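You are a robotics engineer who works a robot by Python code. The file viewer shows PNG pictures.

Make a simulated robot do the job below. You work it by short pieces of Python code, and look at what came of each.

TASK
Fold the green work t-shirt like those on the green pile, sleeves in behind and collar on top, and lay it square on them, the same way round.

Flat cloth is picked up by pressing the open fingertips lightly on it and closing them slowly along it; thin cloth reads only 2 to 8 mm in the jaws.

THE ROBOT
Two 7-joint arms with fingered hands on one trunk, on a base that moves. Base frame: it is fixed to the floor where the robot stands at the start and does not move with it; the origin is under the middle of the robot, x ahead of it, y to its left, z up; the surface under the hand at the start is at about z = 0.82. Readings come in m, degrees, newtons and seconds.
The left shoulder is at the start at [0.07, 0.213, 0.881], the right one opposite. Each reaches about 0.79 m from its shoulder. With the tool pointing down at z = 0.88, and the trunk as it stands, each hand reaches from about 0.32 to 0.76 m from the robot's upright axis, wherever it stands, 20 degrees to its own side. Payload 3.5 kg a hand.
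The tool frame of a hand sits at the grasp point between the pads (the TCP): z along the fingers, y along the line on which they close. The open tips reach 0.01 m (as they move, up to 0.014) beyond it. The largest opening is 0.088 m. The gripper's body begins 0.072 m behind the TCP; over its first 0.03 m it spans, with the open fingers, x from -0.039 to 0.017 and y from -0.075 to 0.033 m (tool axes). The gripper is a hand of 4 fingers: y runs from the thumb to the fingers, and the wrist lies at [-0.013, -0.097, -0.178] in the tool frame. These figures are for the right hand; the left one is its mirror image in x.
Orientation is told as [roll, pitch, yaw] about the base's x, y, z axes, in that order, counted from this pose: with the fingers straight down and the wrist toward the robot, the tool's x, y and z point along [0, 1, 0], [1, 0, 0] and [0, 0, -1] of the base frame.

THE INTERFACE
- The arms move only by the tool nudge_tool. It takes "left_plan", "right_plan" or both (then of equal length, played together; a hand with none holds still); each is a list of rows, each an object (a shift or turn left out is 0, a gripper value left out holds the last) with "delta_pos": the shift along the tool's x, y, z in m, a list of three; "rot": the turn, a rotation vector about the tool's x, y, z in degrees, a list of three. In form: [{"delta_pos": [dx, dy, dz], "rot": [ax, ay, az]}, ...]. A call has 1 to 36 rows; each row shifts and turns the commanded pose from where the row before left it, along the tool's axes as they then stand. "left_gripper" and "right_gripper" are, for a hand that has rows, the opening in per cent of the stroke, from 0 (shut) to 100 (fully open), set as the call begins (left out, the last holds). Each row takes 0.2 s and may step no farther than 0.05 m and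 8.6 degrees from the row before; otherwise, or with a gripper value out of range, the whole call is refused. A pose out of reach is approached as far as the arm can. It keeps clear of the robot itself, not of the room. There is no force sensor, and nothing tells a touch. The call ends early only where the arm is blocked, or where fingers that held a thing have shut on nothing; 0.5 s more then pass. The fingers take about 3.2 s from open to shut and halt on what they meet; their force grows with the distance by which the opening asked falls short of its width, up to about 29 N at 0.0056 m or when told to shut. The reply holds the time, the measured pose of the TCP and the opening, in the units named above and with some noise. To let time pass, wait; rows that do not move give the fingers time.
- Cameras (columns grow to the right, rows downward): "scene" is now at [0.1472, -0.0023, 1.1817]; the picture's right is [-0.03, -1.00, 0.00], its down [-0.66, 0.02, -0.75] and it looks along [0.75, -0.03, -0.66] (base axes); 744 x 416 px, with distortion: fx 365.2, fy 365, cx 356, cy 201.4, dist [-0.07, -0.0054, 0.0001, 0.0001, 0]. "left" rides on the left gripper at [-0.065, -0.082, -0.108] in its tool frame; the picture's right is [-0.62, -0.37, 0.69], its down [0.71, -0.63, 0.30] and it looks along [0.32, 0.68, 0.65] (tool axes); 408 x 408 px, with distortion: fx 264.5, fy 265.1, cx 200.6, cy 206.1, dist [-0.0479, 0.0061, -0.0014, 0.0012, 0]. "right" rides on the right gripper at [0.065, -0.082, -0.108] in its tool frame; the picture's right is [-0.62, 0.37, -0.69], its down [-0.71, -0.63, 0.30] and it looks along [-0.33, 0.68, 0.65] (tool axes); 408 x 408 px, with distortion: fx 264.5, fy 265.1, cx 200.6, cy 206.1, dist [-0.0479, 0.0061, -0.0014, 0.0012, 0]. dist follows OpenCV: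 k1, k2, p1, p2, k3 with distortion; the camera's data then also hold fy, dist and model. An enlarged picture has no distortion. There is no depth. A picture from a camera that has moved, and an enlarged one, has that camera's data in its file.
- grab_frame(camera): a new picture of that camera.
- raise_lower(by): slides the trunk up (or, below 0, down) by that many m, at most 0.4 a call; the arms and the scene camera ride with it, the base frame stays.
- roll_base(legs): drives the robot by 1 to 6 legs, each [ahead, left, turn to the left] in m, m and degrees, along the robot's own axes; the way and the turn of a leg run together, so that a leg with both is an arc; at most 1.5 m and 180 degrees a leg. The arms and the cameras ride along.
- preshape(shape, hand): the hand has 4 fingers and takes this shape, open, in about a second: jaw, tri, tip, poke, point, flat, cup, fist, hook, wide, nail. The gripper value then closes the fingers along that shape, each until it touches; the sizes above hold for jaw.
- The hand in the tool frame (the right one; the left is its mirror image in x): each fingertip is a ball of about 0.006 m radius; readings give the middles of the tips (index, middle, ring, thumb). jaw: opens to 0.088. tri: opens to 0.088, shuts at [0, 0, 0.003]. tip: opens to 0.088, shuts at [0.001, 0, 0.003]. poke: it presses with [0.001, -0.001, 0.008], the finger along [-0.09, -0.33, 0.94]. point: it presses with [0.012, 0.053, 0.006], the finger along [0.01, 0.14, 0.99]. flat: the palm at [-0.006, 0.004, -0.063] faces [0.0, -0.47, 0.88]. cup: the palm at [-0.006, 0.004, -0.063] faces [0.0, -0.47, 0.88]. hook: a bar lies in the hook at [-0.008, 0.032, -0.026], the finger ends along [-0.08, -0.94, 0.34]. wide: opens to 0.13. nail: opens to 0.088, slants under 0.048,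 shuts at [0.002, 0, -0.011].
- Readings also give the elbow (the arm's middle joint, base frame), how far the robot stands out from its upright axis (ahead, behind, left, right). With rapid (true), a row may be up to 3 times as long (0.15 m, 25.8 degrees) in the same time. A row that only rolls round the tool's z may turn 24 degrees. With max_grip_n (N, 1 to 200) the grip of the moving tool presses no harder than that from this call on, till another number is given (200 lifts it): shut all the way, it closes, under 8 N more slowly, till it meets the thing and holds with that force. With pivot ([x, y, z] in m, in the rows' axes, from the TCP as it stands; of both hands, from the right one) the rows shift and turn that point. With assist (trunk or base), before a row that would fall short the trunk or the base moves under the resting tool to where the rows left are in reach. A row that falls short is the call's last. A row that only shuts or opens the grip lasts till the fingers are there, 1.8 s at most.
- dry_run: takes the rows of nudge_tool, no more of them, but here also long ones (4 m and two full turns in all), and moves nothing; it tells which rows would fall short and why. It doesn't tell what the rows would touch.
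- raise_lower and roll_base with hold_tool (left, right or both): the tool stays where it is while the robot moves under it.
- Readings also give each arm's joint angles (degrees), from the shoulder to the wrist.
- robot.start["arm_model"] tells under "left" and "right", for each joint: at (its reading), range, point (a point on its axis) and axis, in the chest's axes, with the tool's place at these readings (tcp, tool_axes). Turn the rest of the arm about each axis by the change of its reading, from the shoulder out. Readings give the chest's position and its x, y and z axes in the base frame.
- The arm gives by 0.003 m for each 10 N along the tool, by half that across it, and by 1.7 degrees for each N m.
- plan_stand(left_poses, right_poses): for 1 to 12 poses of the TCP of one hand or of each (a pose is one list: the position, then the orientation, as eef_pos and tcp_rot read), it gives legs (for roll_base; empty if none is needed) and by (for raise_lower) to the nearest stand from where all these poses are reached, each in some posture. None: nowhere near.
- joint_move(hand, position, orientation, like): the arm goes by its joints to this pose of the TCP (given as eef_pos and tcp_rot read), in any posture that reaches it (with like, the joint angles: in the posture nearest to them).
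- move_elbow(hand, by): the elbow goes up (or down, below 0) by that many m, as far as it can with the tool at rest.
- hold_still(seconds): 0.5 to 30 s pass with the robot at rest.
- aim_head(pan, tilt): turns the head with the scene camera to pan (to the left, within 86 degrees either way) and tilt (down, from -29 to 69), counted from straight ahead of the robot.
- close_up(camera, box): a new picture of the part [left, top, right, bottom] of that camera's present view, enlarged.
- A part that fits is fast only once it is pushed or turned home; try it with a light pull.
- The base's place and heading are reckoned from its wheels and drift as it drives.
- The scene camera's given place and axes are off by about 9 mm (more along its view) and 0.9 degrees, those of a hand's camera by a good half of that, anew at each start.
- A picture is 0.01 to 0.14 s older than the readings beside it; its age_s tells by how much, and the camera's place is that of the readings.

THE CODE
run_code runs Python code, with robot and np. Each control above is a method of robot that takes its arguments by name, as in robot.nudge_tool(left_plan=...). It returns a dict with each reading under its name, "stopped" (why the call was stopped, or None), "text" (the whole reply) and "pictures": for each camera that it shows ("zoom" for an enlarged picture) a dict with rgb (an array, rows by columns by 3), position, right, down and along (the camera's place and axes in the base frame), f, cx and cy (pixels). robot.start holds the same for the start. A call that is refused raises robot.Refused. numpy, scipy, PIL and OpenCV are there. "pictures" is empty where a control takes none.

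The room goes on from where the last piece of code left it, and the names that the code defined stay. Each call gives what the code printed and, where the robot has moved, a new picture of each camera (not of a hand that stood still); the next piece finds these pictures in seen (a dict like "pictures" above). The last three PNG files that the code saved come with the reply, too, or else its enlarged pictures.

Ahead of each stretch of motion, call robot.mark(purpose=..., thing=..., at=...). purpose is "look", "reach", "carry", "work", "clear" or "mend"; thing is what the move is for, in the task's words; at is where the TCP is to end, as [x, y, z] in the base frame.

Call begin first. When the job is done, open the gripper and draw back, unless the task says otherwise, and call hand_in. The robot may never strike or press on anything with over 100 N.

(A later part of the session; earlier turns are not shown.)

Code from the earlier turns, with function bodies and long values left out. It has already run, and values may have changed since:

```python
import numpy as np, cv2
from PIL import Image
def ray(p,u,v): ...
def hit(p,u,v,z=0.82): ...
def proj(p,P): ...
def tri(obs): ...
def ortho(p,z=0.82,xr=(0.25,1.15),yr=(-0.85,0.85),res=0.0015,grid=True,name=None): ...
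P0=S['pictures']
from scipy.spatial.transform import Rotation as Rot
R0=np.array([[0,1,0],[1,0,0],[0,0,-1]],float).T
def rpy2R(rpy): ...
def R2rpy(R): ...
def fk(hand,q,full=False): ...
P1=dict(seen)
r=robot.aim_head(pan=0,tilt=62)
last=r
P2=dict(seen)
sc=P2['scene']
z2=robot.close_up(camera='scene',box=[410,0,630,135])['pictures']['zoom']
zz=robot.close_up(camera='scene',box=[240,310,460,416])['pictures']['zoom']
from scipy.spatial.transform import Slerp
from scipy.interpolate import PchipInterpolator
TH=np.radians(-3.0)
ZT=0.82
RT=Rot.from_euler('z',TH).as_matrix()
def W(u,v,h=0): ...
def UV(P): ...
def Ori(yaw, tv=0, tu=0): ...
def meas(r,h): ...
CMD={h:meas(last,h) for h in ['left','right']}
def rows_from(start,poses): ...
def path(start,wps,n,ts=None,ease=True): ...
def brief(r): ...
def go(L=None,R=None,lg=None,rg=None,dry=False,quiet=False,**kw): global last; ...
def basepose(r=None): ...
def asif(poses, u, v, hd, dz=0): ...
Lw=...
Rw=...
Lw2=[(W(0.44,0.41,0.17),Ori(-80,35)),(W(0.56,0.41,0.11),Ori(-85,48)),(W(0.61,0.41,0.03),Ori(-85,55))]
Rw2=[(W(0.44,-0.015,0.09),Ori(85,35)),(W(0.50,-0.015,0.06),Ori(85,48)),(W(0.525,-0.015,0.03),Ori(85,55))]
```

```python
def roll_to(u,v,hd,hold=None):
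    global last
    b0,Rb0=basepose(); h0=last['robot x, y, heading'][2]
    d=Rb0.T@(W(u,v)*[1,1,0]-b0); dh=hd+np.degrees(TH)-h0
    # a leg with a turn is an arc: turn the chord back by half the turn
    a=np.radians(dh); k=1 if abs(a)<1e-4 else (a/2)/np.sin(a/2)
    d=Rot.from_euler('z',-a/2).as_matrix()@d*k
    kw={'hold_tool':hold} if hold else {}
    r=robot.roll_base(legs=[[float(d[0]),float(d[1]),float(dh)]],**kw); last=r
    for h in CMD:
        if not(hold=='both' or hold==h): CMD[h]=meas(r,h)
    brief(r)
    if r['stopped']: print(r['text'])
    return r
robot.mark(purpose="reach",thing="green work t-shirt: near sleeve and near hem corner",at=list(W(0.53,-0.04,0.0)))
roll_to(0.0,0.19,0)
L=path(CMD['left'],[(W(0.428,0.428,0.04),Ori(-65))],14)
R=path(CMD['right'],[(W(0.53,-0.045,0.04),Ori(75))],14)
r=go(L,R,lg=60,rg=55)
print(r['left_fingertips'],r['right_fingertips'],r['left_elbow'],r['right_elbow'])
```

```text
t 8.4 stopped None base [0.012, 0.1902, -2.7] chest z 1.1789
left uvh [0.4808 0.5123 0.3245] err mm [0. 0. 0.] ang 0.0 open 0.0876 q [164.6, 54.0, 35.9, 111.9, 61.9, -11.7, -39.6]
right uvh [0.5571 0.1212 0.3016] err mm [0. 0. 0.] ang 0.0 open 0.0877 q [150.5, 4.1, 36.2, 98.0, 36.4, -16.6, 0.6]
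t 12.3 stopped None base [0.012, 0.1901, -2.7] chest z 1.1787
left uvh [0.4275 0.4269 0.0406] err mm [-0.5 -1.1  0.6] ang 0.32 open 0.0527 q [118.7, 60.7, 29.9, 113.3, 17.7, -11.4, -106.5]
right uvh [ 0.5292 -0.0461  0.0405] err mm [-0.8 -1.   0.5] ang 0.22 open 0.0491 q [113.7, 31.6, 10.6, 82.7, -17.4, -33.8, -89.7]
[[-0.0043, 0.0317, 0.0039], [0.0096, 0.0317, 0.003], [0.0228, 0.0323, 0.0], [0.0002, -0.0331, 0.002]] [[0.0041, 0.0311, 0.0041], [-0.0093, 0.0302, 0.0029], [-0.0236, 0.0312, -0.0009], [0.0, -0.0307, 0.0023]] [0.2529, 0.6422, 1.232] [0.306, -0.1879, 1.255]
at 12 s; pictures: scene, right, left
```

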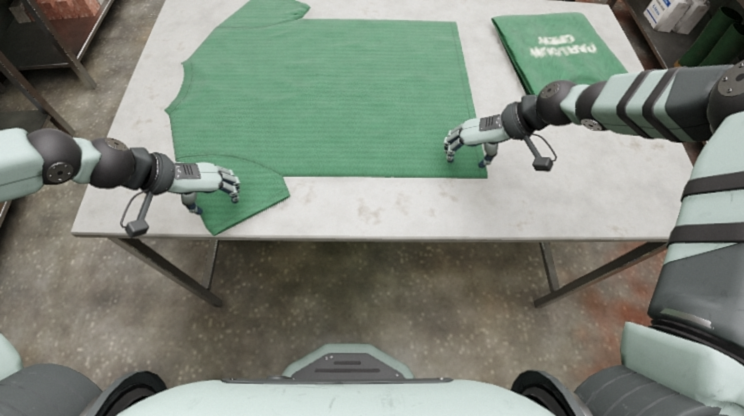

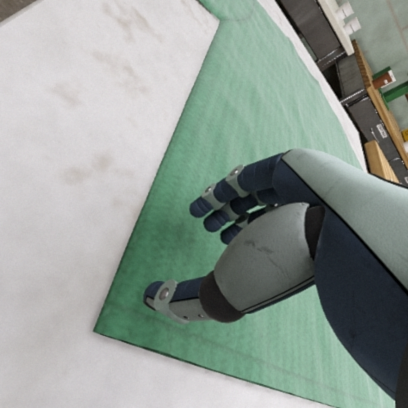

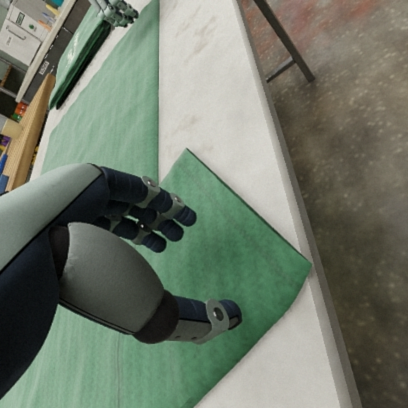

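```python
P3=dict(seen)
def tips(r,h):
    p,R=meas(r,h); return p+np.array(r[h+'_fingertips'])@R.T
def overlay(pic,pts,name,scale=2,extra=None):
    im=cv2.resize(np.ascontiguousarray(pic['rgb']),None,fx=scale,fy=scale,interpolation=cv2.INTER_CUBIC)
    for q in proj(pic,pts): cv2.circle(im,tuple(int(round((c+0.5)*scale-0.5)) for c in q),3,(255,0,0),-1)
    if extra is not None:
        for q in proj(pic,extra): cv2.circle(im,tuple(int(round((c+0.5)*scale-0.5)) for c in q),3,(255,255,0),-1)
    Image.fromarray(im).save(name)
for h in ['left','right']:
    t=tips(last,h); g=t.copy(); g[:,2]=ZT
    overlay(P3[h],t,'ov_%s.png'%h,extra=g); print(h,[UV(x) for x in t])
overlay(P3['scene'],np.vstack([tips(last,'left'),tips(last,'right')]),'ov_s.png')
print('hem R',UV(hit(P3['right'],93,331,0.822)),UV(hit(P3['scene'],487,178,0.822)),tri([(P3['right'],93,331),(P0['right'],43,349)]))
print('tip L',UV(hit(P3['left'],312,264,0.822)),UV(hit(P3['scene'],215,235,0.822)),tri([(P3['left'],312,264),(P0['left'],340,393)]))
print('N1 L',UV(hit(P3['left'],187,148,0.824)),UV(hit(P3['scene'],289,196,0.824)),tri([(P3['left'],187,148),(P0['left'],381,281)]))
print('pit',UV(hit(P3['right'],220,21,0.822)),UV(hit(P3['scene'],283,176,0.822)))
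```

```text
left [array([0.4371, 0.3963, 0.0367]), array([0.4497, 0.4022, 0.0377]), array([0.4619, 0.4073, 0.0407]), array([0.4137, 0.4569, 0.0386])]
right [array([ 0.5334, -0.015 ,  0.0363]), array([ 0.5461, -0.0194,  0.0375]), array([ 0.5602, -0.0221,  0.0413]), array([ 0.5212, -0.0757,  0.0383])]
hem R [ 0.5073 -0.094   0.002 ] [ 0.5105 -0.0748  0.002 ] (array([ 0.5107, -0.1211,  0.8061]), [0.002902679587127634, 0.0029026795871275415])
tip L [0.3866 0.4346 0.002 ] [0.3847 0.455  0.002 ] (array([0.4036, 0.4205, 0.8433]), [0.0023165770001737735, 0.0023165770001738854])
N1 L [0.4757 0.293  0.004 ] [0.467  0.3222 0.004 ] (array([0.479 , 0.287 , 0.8388]), [0.0019329224892442097, 0.001932922489244518])
pit [0.5111 0.3292 0.002 ] [0.5142 0.3389 0.002 ]
at 12 s; pictures: ov_left.png, ov_right.png, ov_s.png
```

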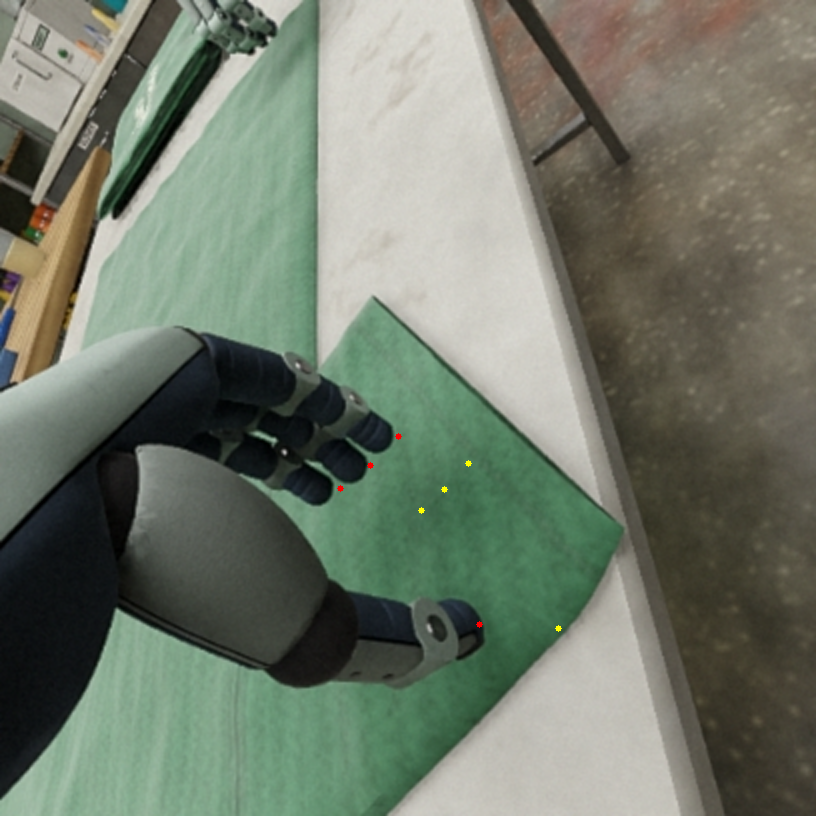

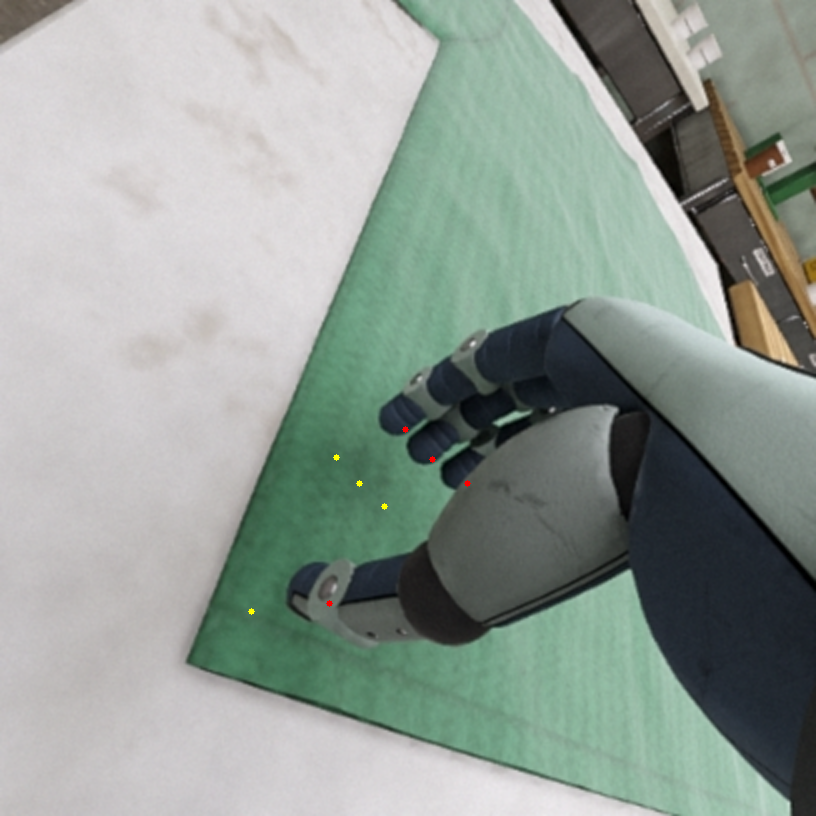

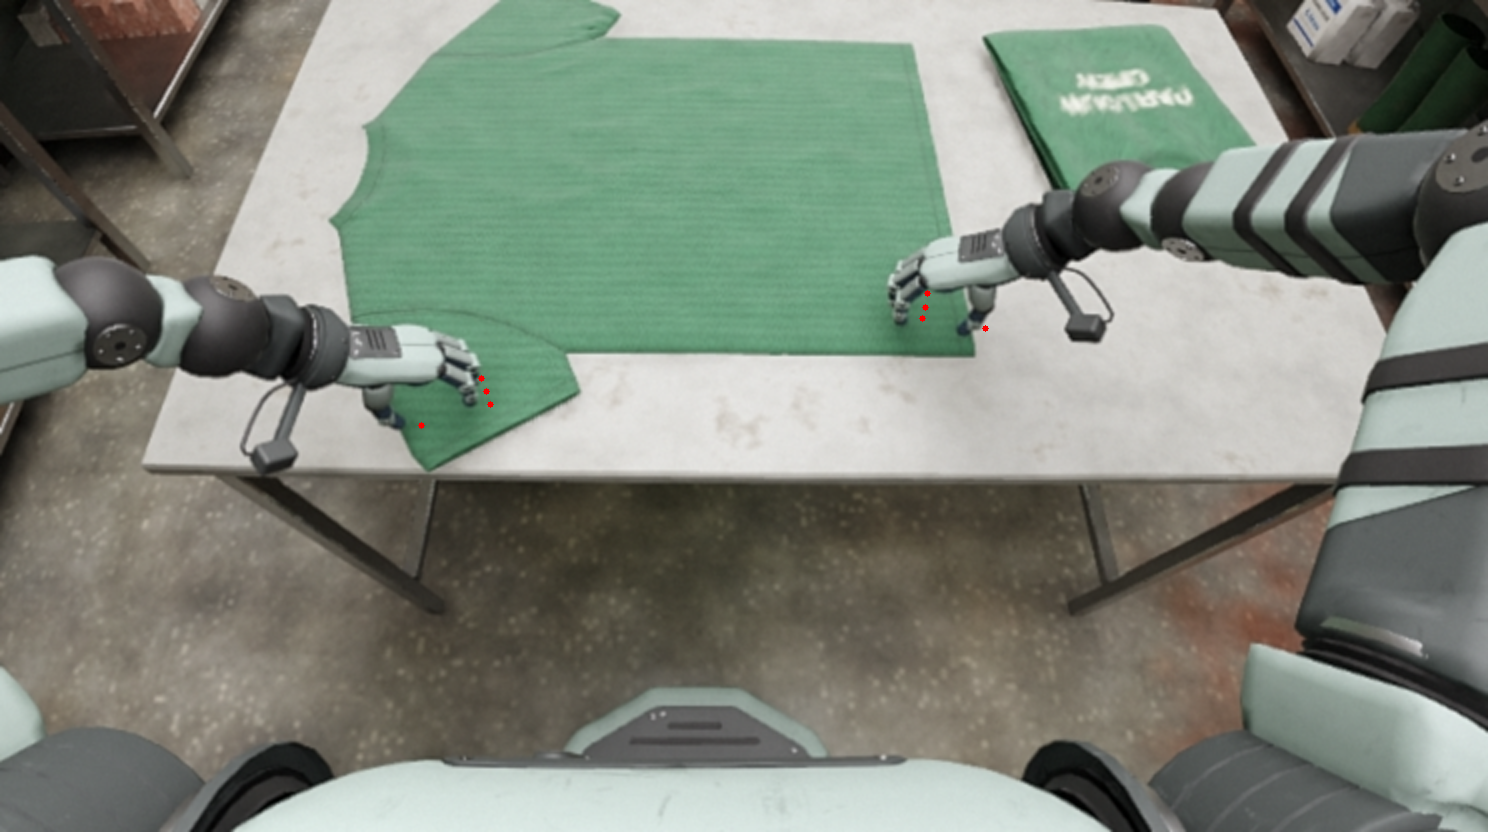

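```python
from scipy.optimize import least_squares
r3=last
def corr(p,e):
    q=dict(p); Rc=np.stack([p['right'],p['down'],p['along']],1)
    R2=Rc@Rot.from_rotvec(e[3:]).as_matrix()
    q['position']=np.array(p['position'])+Rc@e[:3]; q['right'],q['down'],q['along']=R2.T
    return q
h2=lambda u,v:((u+0.5)/2-0.5,(v+0.5)/2-0.5)
tl=tips(r3,'left');tr=tips(r3,'right')
known=[('left',P3['left'],tl[0],h2(375,435),1.5),('left',P3['left'],tl[1],h2(348,465),1.5),('left',P3['left'],tl[2],h2(314,486),1.5),('left',P3['left'],tl[3],h2(462,618),3),
('right',P3['right'],tr[0],h2(396,418),1.5),('right',P3['right'],tr[1],h2(425,446),1.5),('right',P3['right'],tr[2],h2(459,470),2),('right',P3['right'],tr[3],h2(307,585),3),
('scene',P3['scene'],tl[0],h2(470,400),2.5),('scene',P3['scene'],tl[3],h2(399,423),2.5),('scene',P3['scene'],tr[0],h2(901,319),2.5),('scene',P3['scene'],tr[3],h2(963,330),2.5)]
feat={'hemN':[('scene',P0['scene'],(421,223)),('scene',P1['scene'],(400.5,331.5)),('scene',P2['scene'],(407,179)),('scene',P3['scene'],(487,178)),('right',P0['right'],(43,349)),('right',P3['right'],(93,331))],
'hemF':[('scene',P0['scene'],(397,78.5)),('scene',P3['scene'],(456,21.5)),('right',P0['right'],(202,162))],
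'pit':[('scene',P0['scene'],(131,218)),('scene',P1['scene'],(191.5,326.5)),('scene',P3['scene'],(283,176)),('left',P0['left'],(348,263)),('right',P3['right'],(219.5,20.5))],
'N1':[('scene',P0['scene'],(129,242)),('scene',P1['scene'],(193,347.5)),('scene',P3['scene'],(289.5,196)),('left',P0['left'],(381,281)),('left',P3['left'],(187,148))],
'tip':[('scene',P1['scene'],(105,387)),('scene',P3['scene'],(214.5,235)),('left',P0['left'],(340,393)),('left',P3['left'],(312,264))]}
names=list(feat); ci={'scene':0,'left':1,'right':2}
x0=np.concatenate([np.zeros(18),[0.822]]+[hit(feat[n][0][1],*feat[n][0][2]) for n in names])
def res(x):
    E=x[:18].reshape(3,6); z=x[18]; F=x[19:].reshape(-1,3); o=[]
    for c,p,P,uv,s in known: o+=list((proj(corr(p,E[ci[c]]),P)[0]-uv)/s)
    for n,P in zip(names,F):
        for c,p,uv in feat[n]: o+=list((proj(corr(p,E[ci[c]]),P)[0]-uv)/(1.2 if c=='scene' else 2.5))
        o.append((P[2]-z)/0.002)
    for i,s in enumerate([1,0.6,0.6]): o+=list(E[i,:3]/(0.007*s))+list(E[i,3:]/np.radians(0.7*s))
    o.append((z-0.823)/0.006)
    return np.array(o)
sol=least_squares(res,x0); E=sol.x[:18].reshape(3,6)
print(np.round(E[:,:3]*1000,1),np.round(np.degrees(E[:,3:]),2),sol.x[18],sol.cost)
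for n,P in zip(names,sol.x[19:].reshape(-1,3)): print(n,UV(P))
print(np.round(sol.fun,1))
CAL={k:E[i] for k,i in ci.items()}
def C(p,c='scene'): return corr(p,CAL[c])
```

```text
[[ 7.8 -0.8 -2.6]
 [ 5.   1.5  1.4]
 [ 3.8  3.4 -0.1]] [[-0.13  0.88 -0.31]
 [ 0.3   0.72 -0.41]
 [-0.17 -0.34 -0.19]] 0.8224946524646135 14.504706842092045
hemN [ 0.5121 -0.0964  0.0018]
hemF [ 1.014  -0.1008  0.0026]
pit [0.5105 0.3202 0.0022]
N1 [0.465  0.3018 0.0027]
tip [0.3805 0.437  0.0031]
[ 0.3 -0.2 -0.1 -0.5  1.   0.3 -1.8  0.9  0.1 -0.4 -0.6  0.2 -0.1  0.3
  1.5  0.4  0.1  0.3  0.3  0.   0.2 -0.   0.3 -0.2  0.1 -0.   0.2 -0.7
  0.5  0.2  0.  -0.1 -0.6  0.4  0.2 -0.3 -0.3  0.1  0.1 -0.2 -0.3 -0.3
  0.4  0.   0.2 -0.1 -0.5 -0.5 -0.2  0.6  0.1 -1.  -0.4 -0.4 -0.1 -0.2
 -0.5 -0.4  0.1  0.4  0.4  0.7 -0.8  0.4  0.6  0.1  0.4  0.1 -0.5  0.7
  0.7 -0.3 -0.4  0.3  0.3  1.1 -0.1 -0.4 -0.2  1.3 -0.4  1.2  0.4  0.3
  0.7  1.7 -1.   0.9  0.8 -0.  -0.4 -0.8 -0.4 -0.1]
at 12 s; pictures: none, as the robot has not moved
```

```python
gL=(0.430,0.420); gR=(0.531,-0.052)
L=path(CMD['left'],[(W(*gL,0.02),Ori(-65)),(W(*gL,0.008),Ori(-65))],6)
R=path(CMD['right'],[(W(*gR,0.02),Ori(75)),(W(*gR,0.008),Ori(75))],6)
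r=go(L,R)
print(r['left_fingertips'],r['right_fingertips'])
```

```text
t 14.1 stopped None base [0.012, 0.1901, -2.7] chest z 1.1788
left uvh [0.4296 0.4193 0.0109] err mm [-0.4 -0.7  2.9] ang 0.37 open 0.0529 q [111.4, 57.3, 30.5, 110.0, 12.0, -9.6, -106.9]
right uvh [ 0.5311 -0.0524  0.013 ] err mm [ 0.  -0.4  5. ] ang 0.3 open 0.049 q [107.7, 31.7, 11.7, 77.9, -19.5, -33.9, -90.6]
[[-0.0043, 0.0317, 0.0039], [0.0096, 0.0317, 0.003], [0.0228, 0.0323, 0.0], [0.0002, -0.0331, 0.002]] [[0.0048, 0.0292, 0.0037], [-0.0093, 0.0302, 0.0029], [-0.0236, 0.0312, -0.0009], [-0.0005, -0.0321, 0.0028]]
at 14 s; pictures: scene, right, left
```

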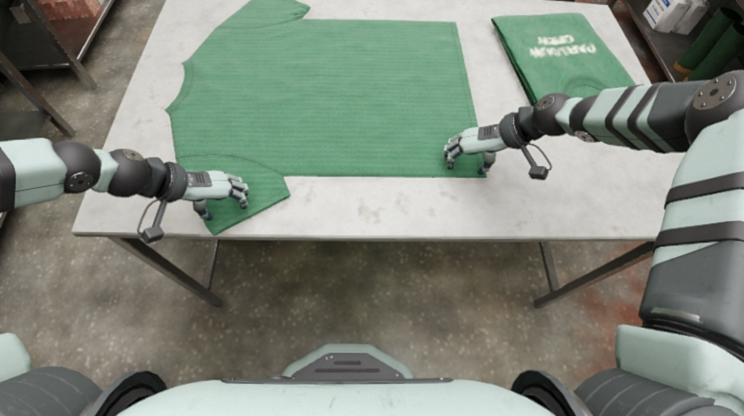

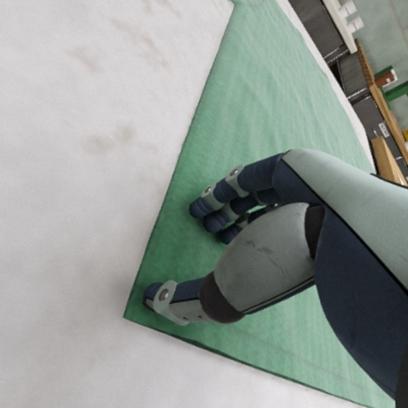

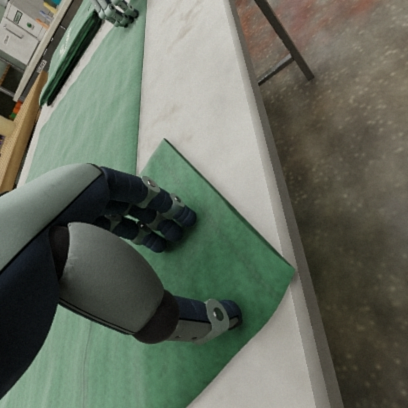

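```python
def toolmove(pose,d=(0,0,0),rot=(0,0,0)):
    p,R=pose; return (p+R@np.array(d,float),R@Rot.from_rotvec(np.radians(rot)).as_matrix())
def closing(h,dy,dz,n=9,tail=3,rx=-1.5):
    s=CMD[h]; out=[]
    for i in range(1,n+1):
        out.append(toolmove(s,(0,dy*i/n,dz*min(1,i/2)),(rx*min(1,i/2),0,0)))
    return out+[out[-1]]*tail
r=go(closing('left',0.018,0.0),closing('right',0.018,-0.0015),lg=0,rg=0)
print(r['left_fingertips'],r['right_fingertips'])
```

```text
t 17.1 stopped None base [0.012, 0.1901, -2.7] chest z 1.1786
left uvh [0.4375 0.4017 0.0115] err mm [-0.2 -1.9  3.5] ang 0.3 open 0.0 q [109.7, 55.1, 32.1, 109.7, 10.1, -8.6, -105.2]
right uvh [ 0.5366 -0.0357  0.0134] err mm [ 0.9 -1.1  3.9] ang 0.42 open 0.0 q [107.0, 30.7, 13.3, 77.8, -20.0, -32.9, -89.7]
[[-0.0043, 0.0016, 0.0047], [0.0091, 0.0024, 0.0034], [0.023, -0.0004, 0.0012], [-0.0006, -0.0098, 0.0029]] [[0.006, -0.0004, 0.0031], [-0.0088, 0.0022, 0.0034], [-0.0235, 0.0001, 0.0009], [-0.0004, -0.0112, 0.0028]]
at 18 s; pictures: scene, right, left
```

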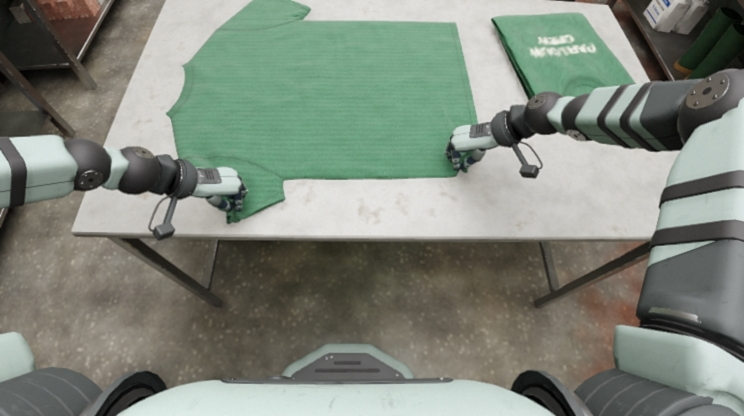

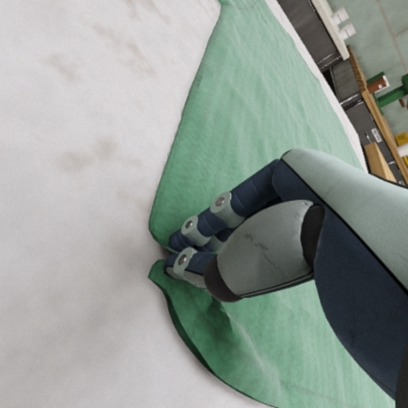

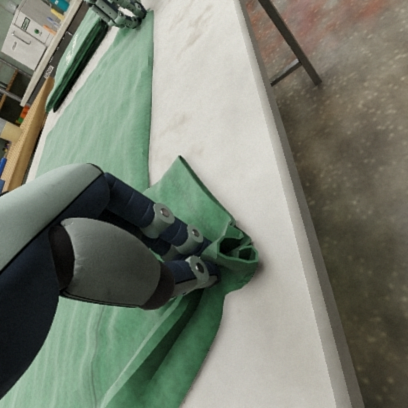

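```python
robot.close_up(camera='right',box=[110,190,270,350])
robot.close_up(camera='left',box=[130,170,290,330])
robot.close_up(camera='scene',box=[410,120,520,190]);
```

```text
at 18 s; pictures: 031_zoom.png, 032_zoom.png, 033_zoom.png
```

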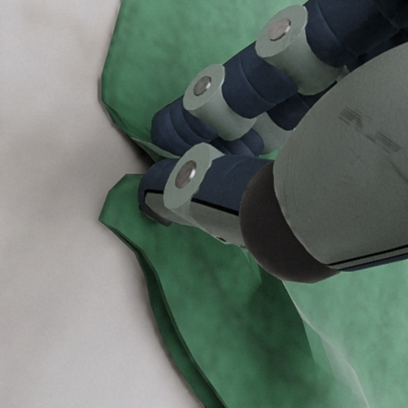

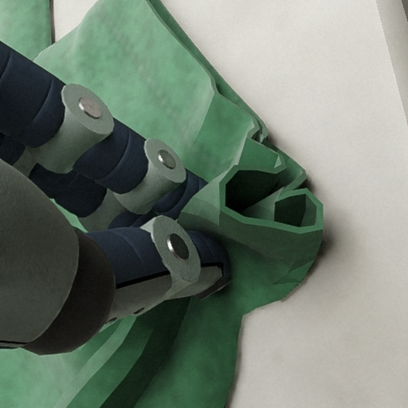

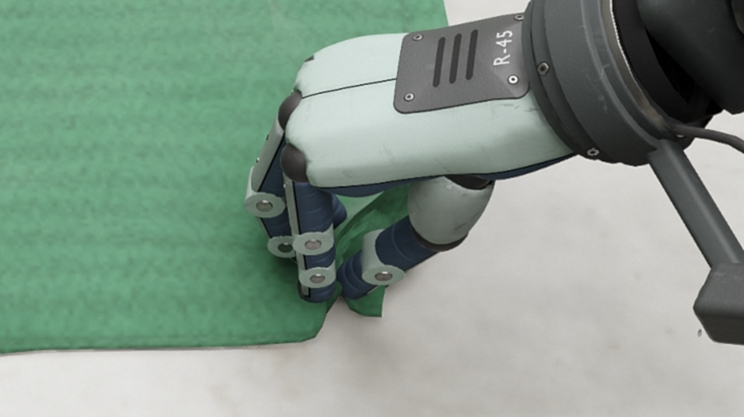

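```python
robot.mark(purpose="work",thing="green work t-shirt: draw it nearer and fold the near side with its sleeve in",at=list(W(0.525,-0.03,0.03)))
L=path(CMD['left'],[(W(0.425,0.40,0.055),Ori(-67,5))],6)
R=path(CMD['right'],[(W(0.525,-0.034,0.045),Ori(76,5))],6)
r=go(L,R)
print(r['left_fingertips'],r['right_fingertips'])
```

```text
t 19.4 stopped None base [0.012, 0.1901, -2.7] chest z 1.1788
left uvh [0.4244 0.3984 0.0555] err mm [-0.7 -1.6  0.5] ang 0.27 open 0.0 q [118.7, 55.3, 33.1, 112.9, 20.4, -15.4, -99.8]
right uvh [ 0.5244 -0.0357  0.0453] err mm [-0.7 -1.7  0.3] ang 0.2 open 0.0 q [113.0, 29.4, 11.5, 80.2, -16.8, -39.3, -85.8]
[[-0.0046, 0.0043, 0.0039], [0.0095, 0.0021, 0.0038], [0.023, -0.0004, 0.0012], [0.0002, -0.0075, 0.0035]] [[0.006, -0.0004, 0.0031], [-0.0084, 0.003, 0.0043], [-0.0234, -0.0016, 0.0007], [-0.0004, -0.0112, 0.0028]]
at 20 s; pictures: scene, right, left
```

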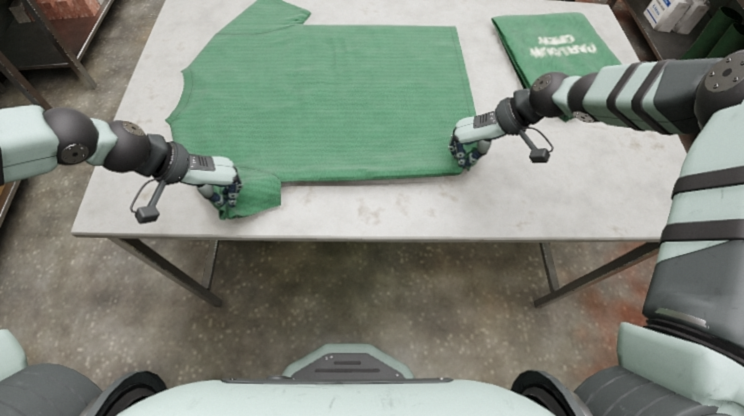

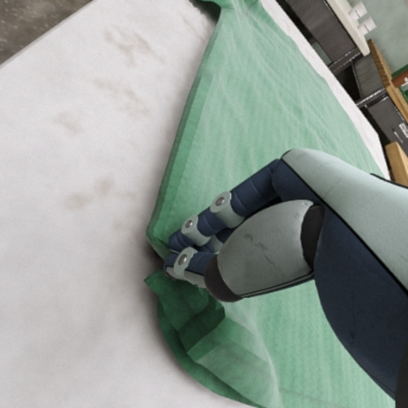

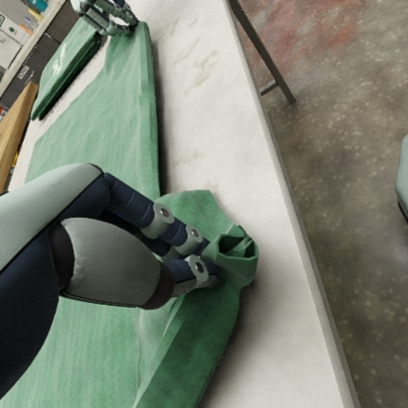

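```python
def orthoT(p,h=0.003,ur=(0.25,1.15),vr=(-0.65,0.75),res=0.00125,name=None,pts=None,step=0.1):
    us=np.arange(ur[1],ur[0],-res); vs=np.arange(vr[1],vr[0],-res)
    U,V=np.meshgrid(us,vs,indexing='ij')
    P=np.stack([U.ravel(),V.ravel(),np.zeros(U.size)],-1)@RT.T+[0,0,ZT+h]
    uv=proj(p,P).reshape(U.shape+(2,)).astype(np.float32)
    im=cv2.remap(np.ascontiguousarray(p['rgb']),uv[...,0],uv[...,1],cv2.INTER_CUBIC); ov=im.copy()
    for x in np.arange(np.ceil(ur[0]/step)*step,ur[1],step):
        r=int(round((ur[1]-x)/res)); cv2.line(ov,(0,r),(im.shape[1],r),(255,0,0),1)
    for y in np.arange(np.ceil(vr[0]/step)*step,vr[1],step):
        c=int(round((vr[1]-y)/res)); cv2.line(ov,(c,0),(c,im.shape[0]),(255,0,0),1)
    im=cv2.addWeighted(im,0.7,ov,0.3,0)
    for x in np.arange(np.ceil(ur[0]/step)*step,ur[1],step): cv2.putText(im,'%.2f'%x,(2,int((ur[1]-x)/res)-2),0,0.4,(255,255,0),1)
    for y in np.arange(np.ceil(vr[0]/step)*step,vr[1],step): cv2.putText(im,'%.2f'%y,(int((vr[1]-y)/res)+2,12),0,0.4,(255,255,0),1)
    if pts is not None:
        for q in pts: cv2.circle(im,(int((vr[1]-q[1])/res),int((ur[1]-q[0])/res)),3,(0,0,255),-1)
    if name: Image.fromarray(im).save(name)
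    return im
print('hemF now',UV(hit(C(seen['scene']),457,26,0.823)))
L=path(CMD['left'],[(W(0.265,0.40,0.075),Ori(-70,10))],14)
R=path(CMD['right'],[(W(0.36,-0.034,0.05),Ori(78,10))],14)
r=go(L,R)
P4=robot.grab_frame(camera='scene')['pictures']['scene']
orthoT(C(P4),name='o.png',ur=(0.2,1.1));
```

```text
hemF now [ 0.9931 -0.1009  0.003 ]
t 23.1 stopped None base [0.012, 0.1901, -2.7] chest z 1.1785
left uvh [0.2651 0.3987 0.0754] err mm [ 0.  -1.3  0.4] ang 0.3 open 0.0 q [141.1, 80.8, 21.0, 142.3, 42.8, -7.0, -102.3]
right uvh [ 0.3597 -0.0351  0.0502] err mm [-0.3 -1.1  0.2] ang 0.31 open 0.0 q [130.8, 35.6, -3.9, 117.5, -13.2, -25.0, -98.8]
at 24 s; pictures: scene, right, left, o.png
```

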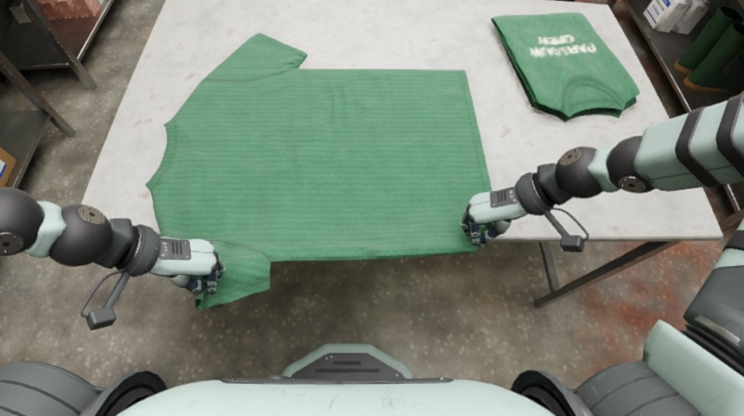

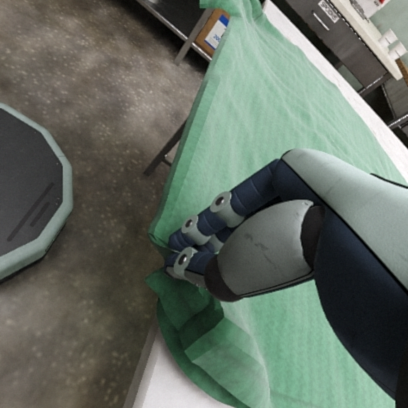

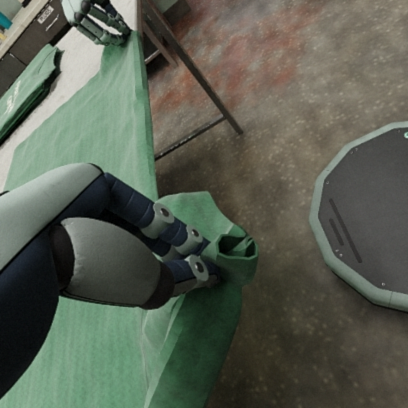

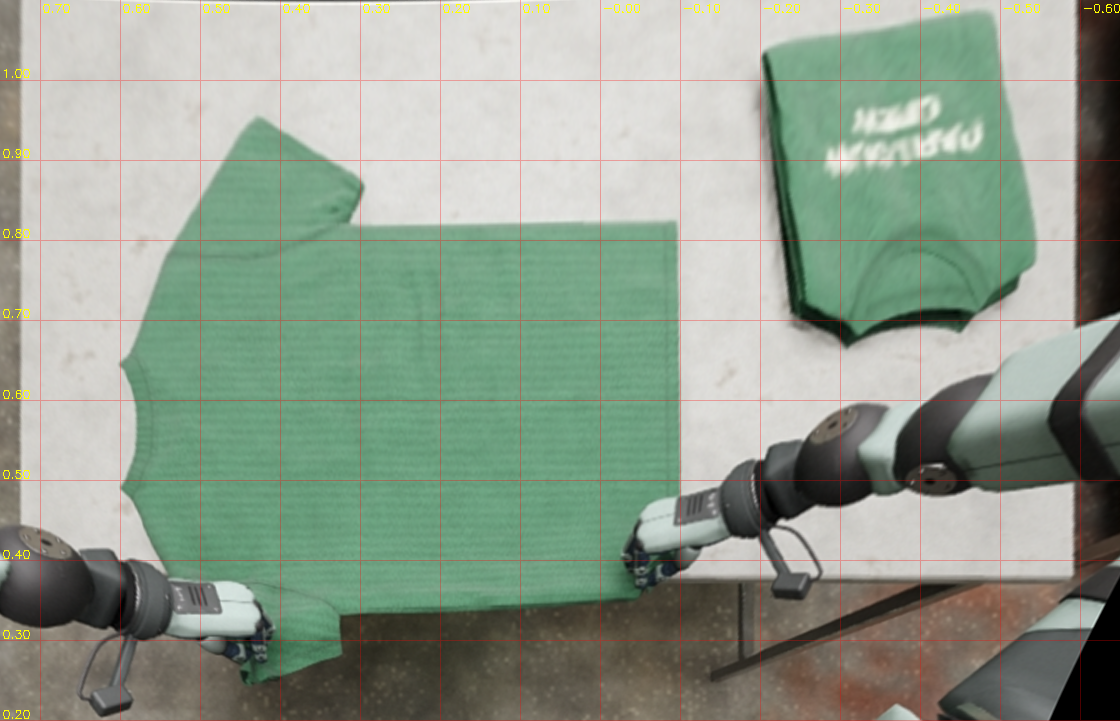

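```python
P4h=dict(seen)
for h,px in [('left',[(309,222),(407,124),(407,215),(407,308)]),('right',[(72,195),(0,103),(0,190),(0,281)])]:
    for uv in px: print(h,uv,UV(hit(C(P4h[h],h),*uv,0.2))[:2],UV(hit(C(P4h[h],h),*uv,0.8))[:2])
def arc(uf,rad,v,a0,a1,yaw0,yaw1,t0,t1,n,h0=0.012):
    out=[]
    for i in range(1,n+1):
        s=i/n; s=0.5*s+0.5*(0.5-0.5*np.cos(np.pi*s)); a=np.radians(a0+(a1-a0)*s)
        rr=rad[0]+(rad[1]-rad[0])*s
        out.append((W(uf+rr*np.cos(a),v,h0+rr*np.sin(a)),Ori(yaw0+(yaw1-yaw0)*s,t0+(t1-t0)*s)))
    return out
L=arc(0.433,(0.179,0.170),0.40,159.4,80,-70,-82,10,35,10)
R=arc(0.438,(0.087,0.085),-0.034,154,80,78,85,10,35,10)
go(L,R,dry=True)
r=go(L,R)
```

```text
left (309, 222) [0.2628 0.1064] [0.2119 0.3616]
left (407, 124) [-0.1035 -0.0733] [0.1153 0.3142]
left (407, 215) [0.0256 0.187 ] [0.1493 0.3829]
left (407, 308) [0.1272 0.4011] [0.1761 0.4393]
right (72, 195) [0.2396 0.3086] [ 0.2891 -0.0049]
right (0, 103) [-0.0864  0.4605] [0.2102 0.0318]
right (0, 190) [0.082  0.2152] [ 0.251  -0.0275]
right (0, 281) [0.2166 0.0118] [ 0.2836 -0.0768]
every row is in reach
left fingertips at the last pose, as now bent (base frame): [[0.476, 0.37, 0.999], [0.487, 0.373, 0.992], [0.5, 0.377, 0.986], [0.48, 0.382, 0.998]]
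right fingertips at the last pose, as now bent (base frame): [[0.443, -0.058, 0.917], [0.455, -0.058, 0.907], [0.468, -0.063, 0.903], [0.447, -0.071, 0.913]]
t 26.8 stopped None base [0.012, 0.1901, -2.7] chest z 1.1785
left uvh [0.4612 0.3986 0.1808] err mm [-1.4 -1.3  1.4] ang 0.32 open 0.0 q [119.5, 30.9, 33.6, 74.5, 29.9, -77.8, -95.3]
right uvh [ 0.4515 -0.0357  0.0965] err mm [-1.4 -1.7  0.8] ang 0.03 open 0.0 q [110.9, 29.5, 17.2, 72.5, -12.6, -74.7, -74.7]
at 27 s; pictures: scene, right, left
```

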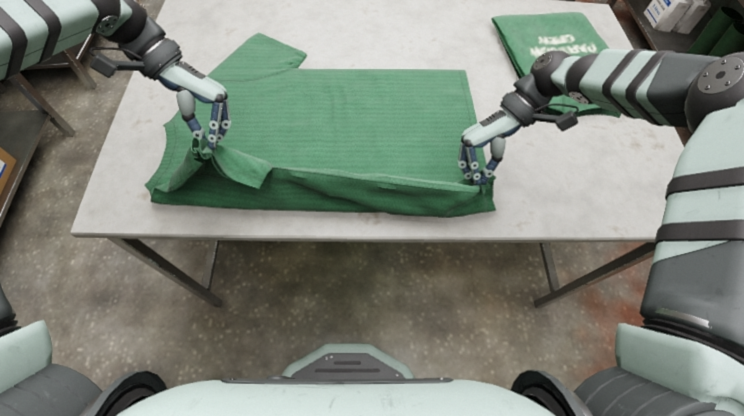

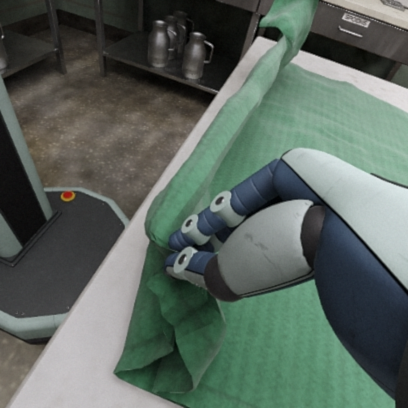

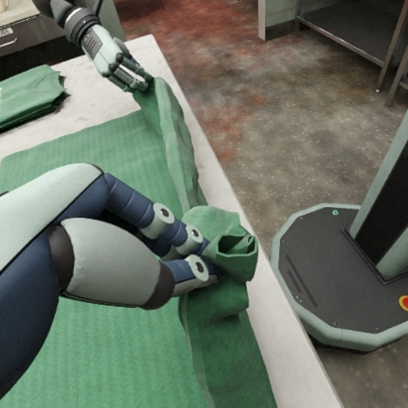

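```python
for uv in [(350,236),(385,279)]: print('column',UV(hit(C(seen['left'],'left'),*uv,0.2)))
roll_to(0.19,0.19,0,hold='both')
P5=robot.grab_frame(camera='scene')['pictures']['scene']
orthoT(C(P5),name='o.png',ur=(0.3,1.15));
```

```text
column [-0.085   0.0936 -0.62  ]
column [-0.0889  0.2788 -0.62  ]
t 34.9 stopped None base [0.2034, 0.1774, -3.1] chest z 1.1791
left uvh [0.4634 0.3973 0.1804] err mm [ 0.8 -2.7  1. ] ang 0.41 open 0.0 q [142.1, 61.1, 30.5, 125.3, 42.9, -52.7, -91.9]
right uvh [ 0.4534 -0.0361  0.0964] err mm [ 0.5 -2.2  0.7] ang 0.3 open 0.0 q [134.7, 32.9, -6.4, 121.7, -8.7, -47.2, -91.2]
at 35 s; pictures: scene, o.png
```

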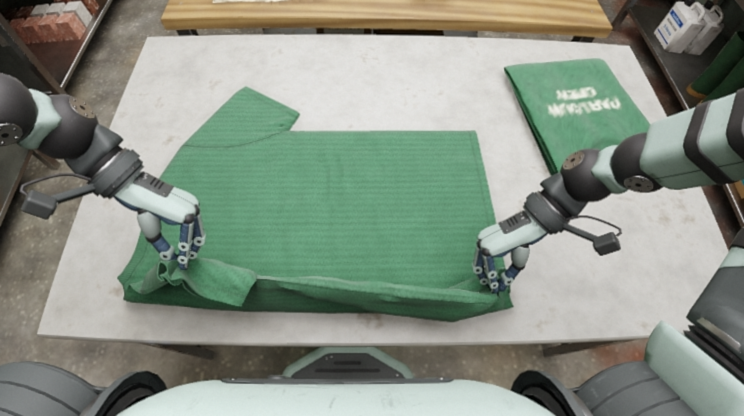

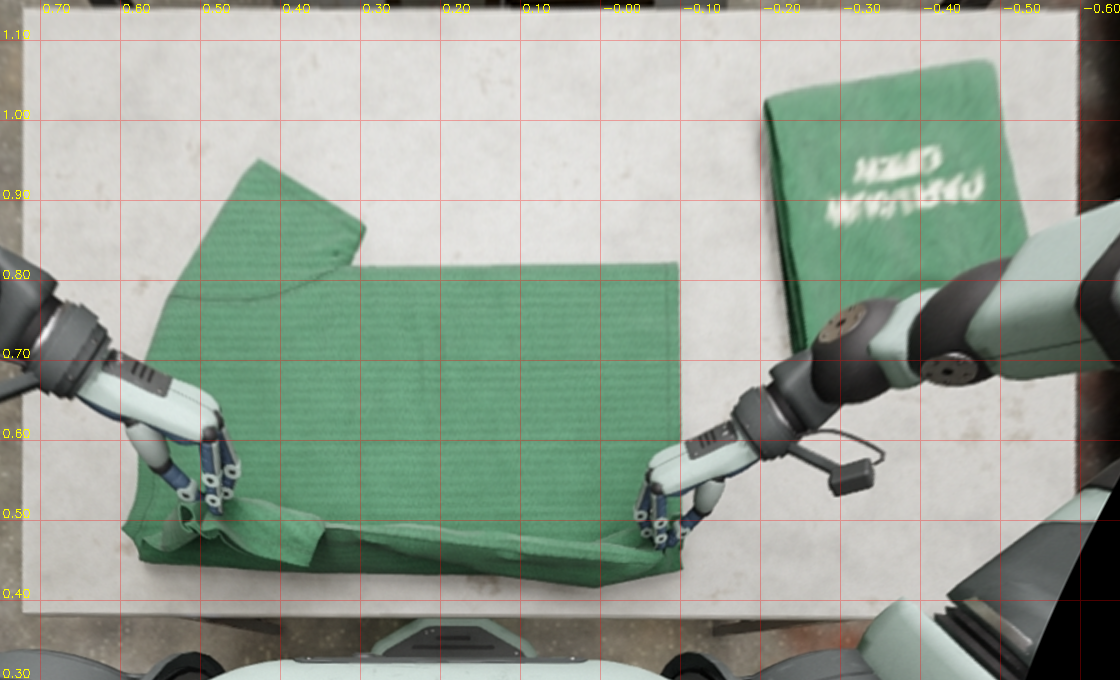

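```python
L=arc(0.433,(0.170,0.180),0.402,80,8,-82,-88,35,60,11)
R=arc(0.438,(0.085,0.100),-0.038,80,14,85,88,35,60,11)
go(L,R,dry=True)
r=go(L,R)
P5=robot.grab_frame(camera='scene')['pictures']['scene']
orthoT(C(P5),name='o.png',ur=(0.3,1.0),vr=(-0.3,0.72),res=0.001);
```

```text
left hand would fall short: row 11 (row 11: the arm would meet the robot's body; short by 0.007 m and 1.0 degrees; the last pose is in reach with the trunk moved by -0.1 m; with assist the robot looks for a place from which the rows are in reach)
left fingertips at the last pose, as now bent (base frame): [[0.626, 0.361, 0.86], [0.633, 0.363, 0.848], [0.643, 0.366, 0.837], [0.63, 0.373, 0.857]]
right fingertips at the last pose, as now bent (base frame): [[0.527, -0.068, 0.86], [0.534, -0.067, 0.847], [0.544, -0.071, 0.837], [0.53, -0.081, 0.855]]
t 39.6 stopped None base [0.2033, 0.1774, -3.1] chest z 1.1798
left uvh [0.6106 0.3974 0.0438] err mm [-0.8 -4.6  6.7] ang 1.05 open 0.0 q [84.0, 13.3, 24.9, 36.9, 41.7, -106.4, -116.3]
right uvh [ 0.5355 -0.0411  0.0364] err mm [ 0.3 -3.2  0.2] ang 0.27 open 0.0 q [95.7, 31.0, 20.8, 73.8, -4.3, -83.7, -77.0]
at 40 s; pictures: scene, right, left, o.png
```

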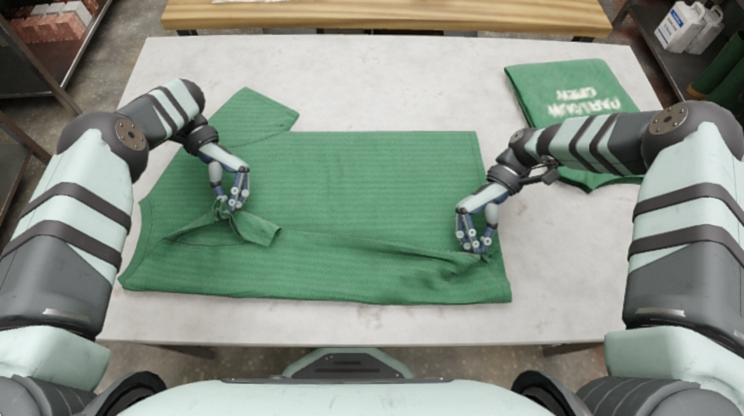

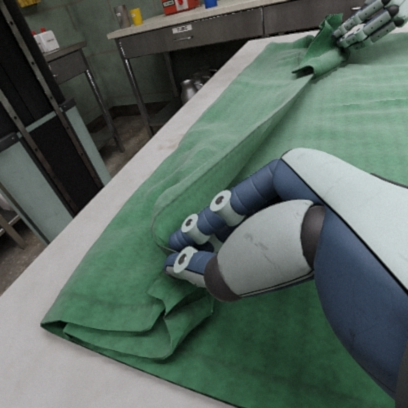

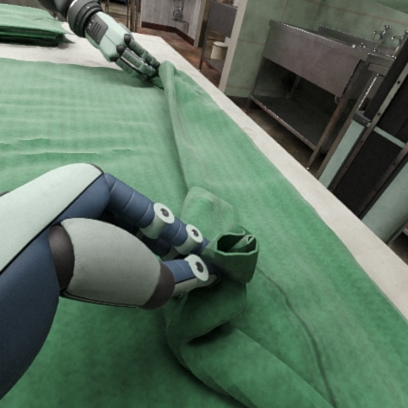

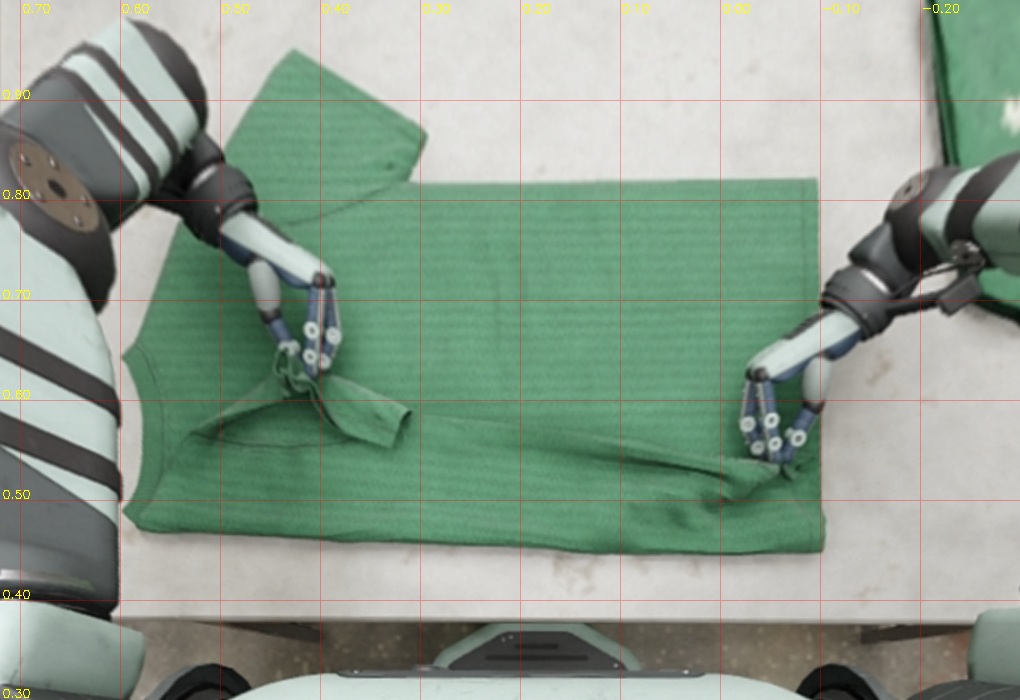

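```python
robot.mark(purpose="mend",thing="green work t-shirt: bring the near fold out to the pile's width",at=list(W(0.545,0.405,0.04)))
CMD['left']=meas(last,'left') if False else CMD['left']
L=path(CMD['left'],[(W(0.565,0.405,0.088),Ori(-86,55)),(W(0.505,0.408,0.095),Ori(-86,52))],8)
R=path(CMD['right'],[(W(0.522,-0.038,0.052),Ori(88,58)),(W(0.505,-0.040,0.058),Ori(88,56))],8)
r=go(L,R)
P5=robot.grab_frame(camera='scene')['pictures']['scene']
orthoT(C(P5),name='o.png',ur=(0.3,1.0),vr=(-0.3,0.72),res=0.001);
```

```text
t 42.2 stopped None base [0.2033, 0.1774, -3.1] chest z 1.1791
left uvh [0.5037 0.4048 0.1008] err mm [-1.5 -3.1  5.8] ang 0.64 open 0.0 q [101.3, 48.6, 53.4, 94.2, 61.8, -63.1, -113.6]
right uvh [ 0.5051 -0.0423  0.0579] err mm [-0.  -2.3 -0.1] ang 0.32 open 0.0 q [106.6, 33.4, 13.5, 88.9, -4.9, -75.0, -80.1]
at 42 s; pictures: scene, right, left, o.png
```

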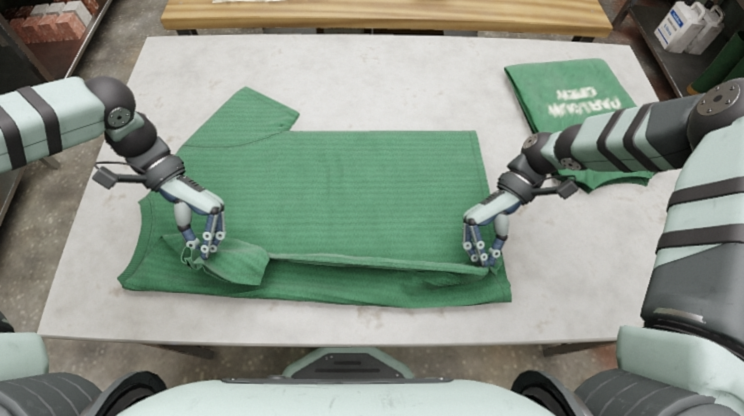

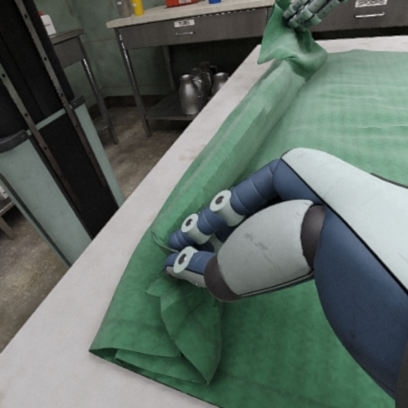

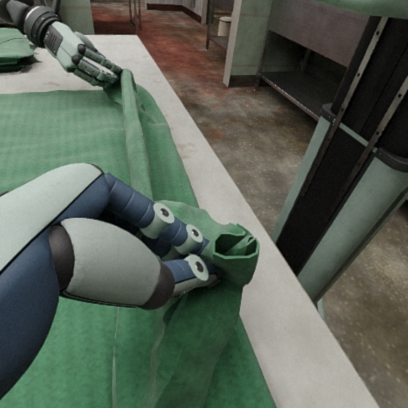

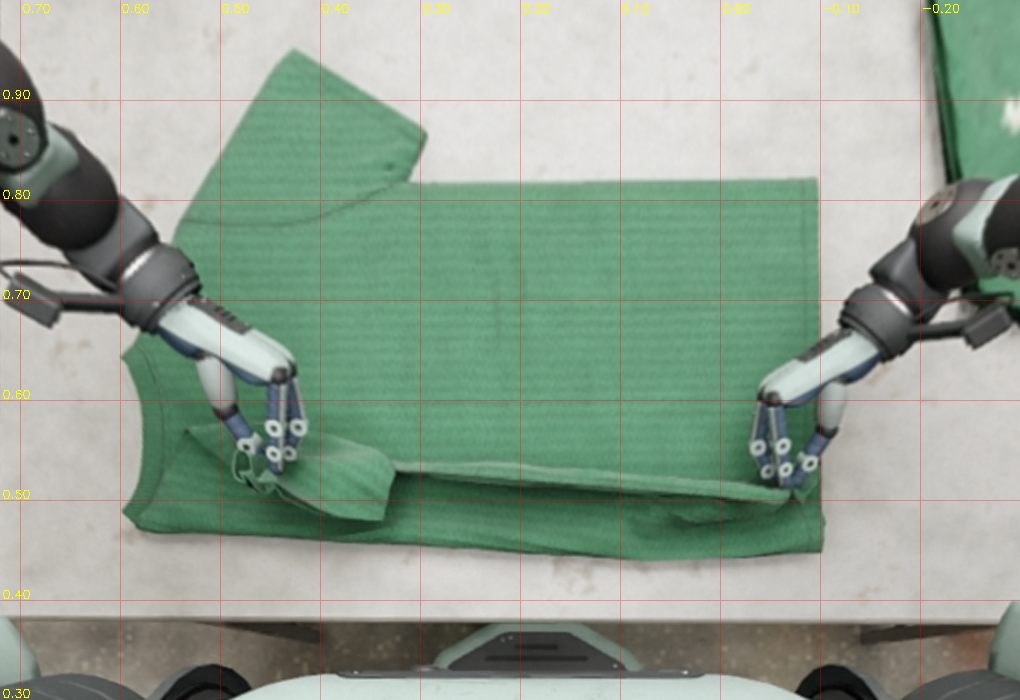

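```python
CMD['left']=(meas(last,'left')[0]+np.array([0.0005,0.002,-0.0005]),CMD['left'][1])
L=path(CMD['left'],[(W(0.45,0.398,0.145),Ori(-84,42)),(W(0.375,0.392,0.125),Ori(-80,32))],9)
R=path(CMD['right'],[(W(0.475,-0.036,0.07),Ori(87,48)),(W(0.445,-0.034,0.072),Ori(86,42))],9)
r=go(L,R,dry=True)
if 'every row' in r['text']:
    r=go(L,R)
    P5=robot.grab_frame(camera='scene')['pictures']['scene']
    orthoT(C(P5),name='o.png',ur=(0.3,1.0),vr=(-0.3,0.72),res=0.001);
```

```text
left hand would fall short: row 9 (row 9: joint 4 at its end (1 is at the shoulder); short by 0.004 m and 0.0 degrees; the last pose is in reach with the trunk moved by 0.05 m; with assist the robot looks for a place from which the rows are in reach)
left fingertips at the last pose, as now bent (base frame): [[0.388, 0.366, 0.942], [0.4, 0.369, 0.935], [0.413, 0.374, 0.931], [0.392, 0.378, 0.942]]
right fingertips at the last pose, as now bent (base frame): [[0.437, -0.059, 0.894], [0.447, -0.058, 0.883], [0.46, -0.063, 0.877], [0.44, -0.072, 0.89]]
at 42 s; pictures: scene
```

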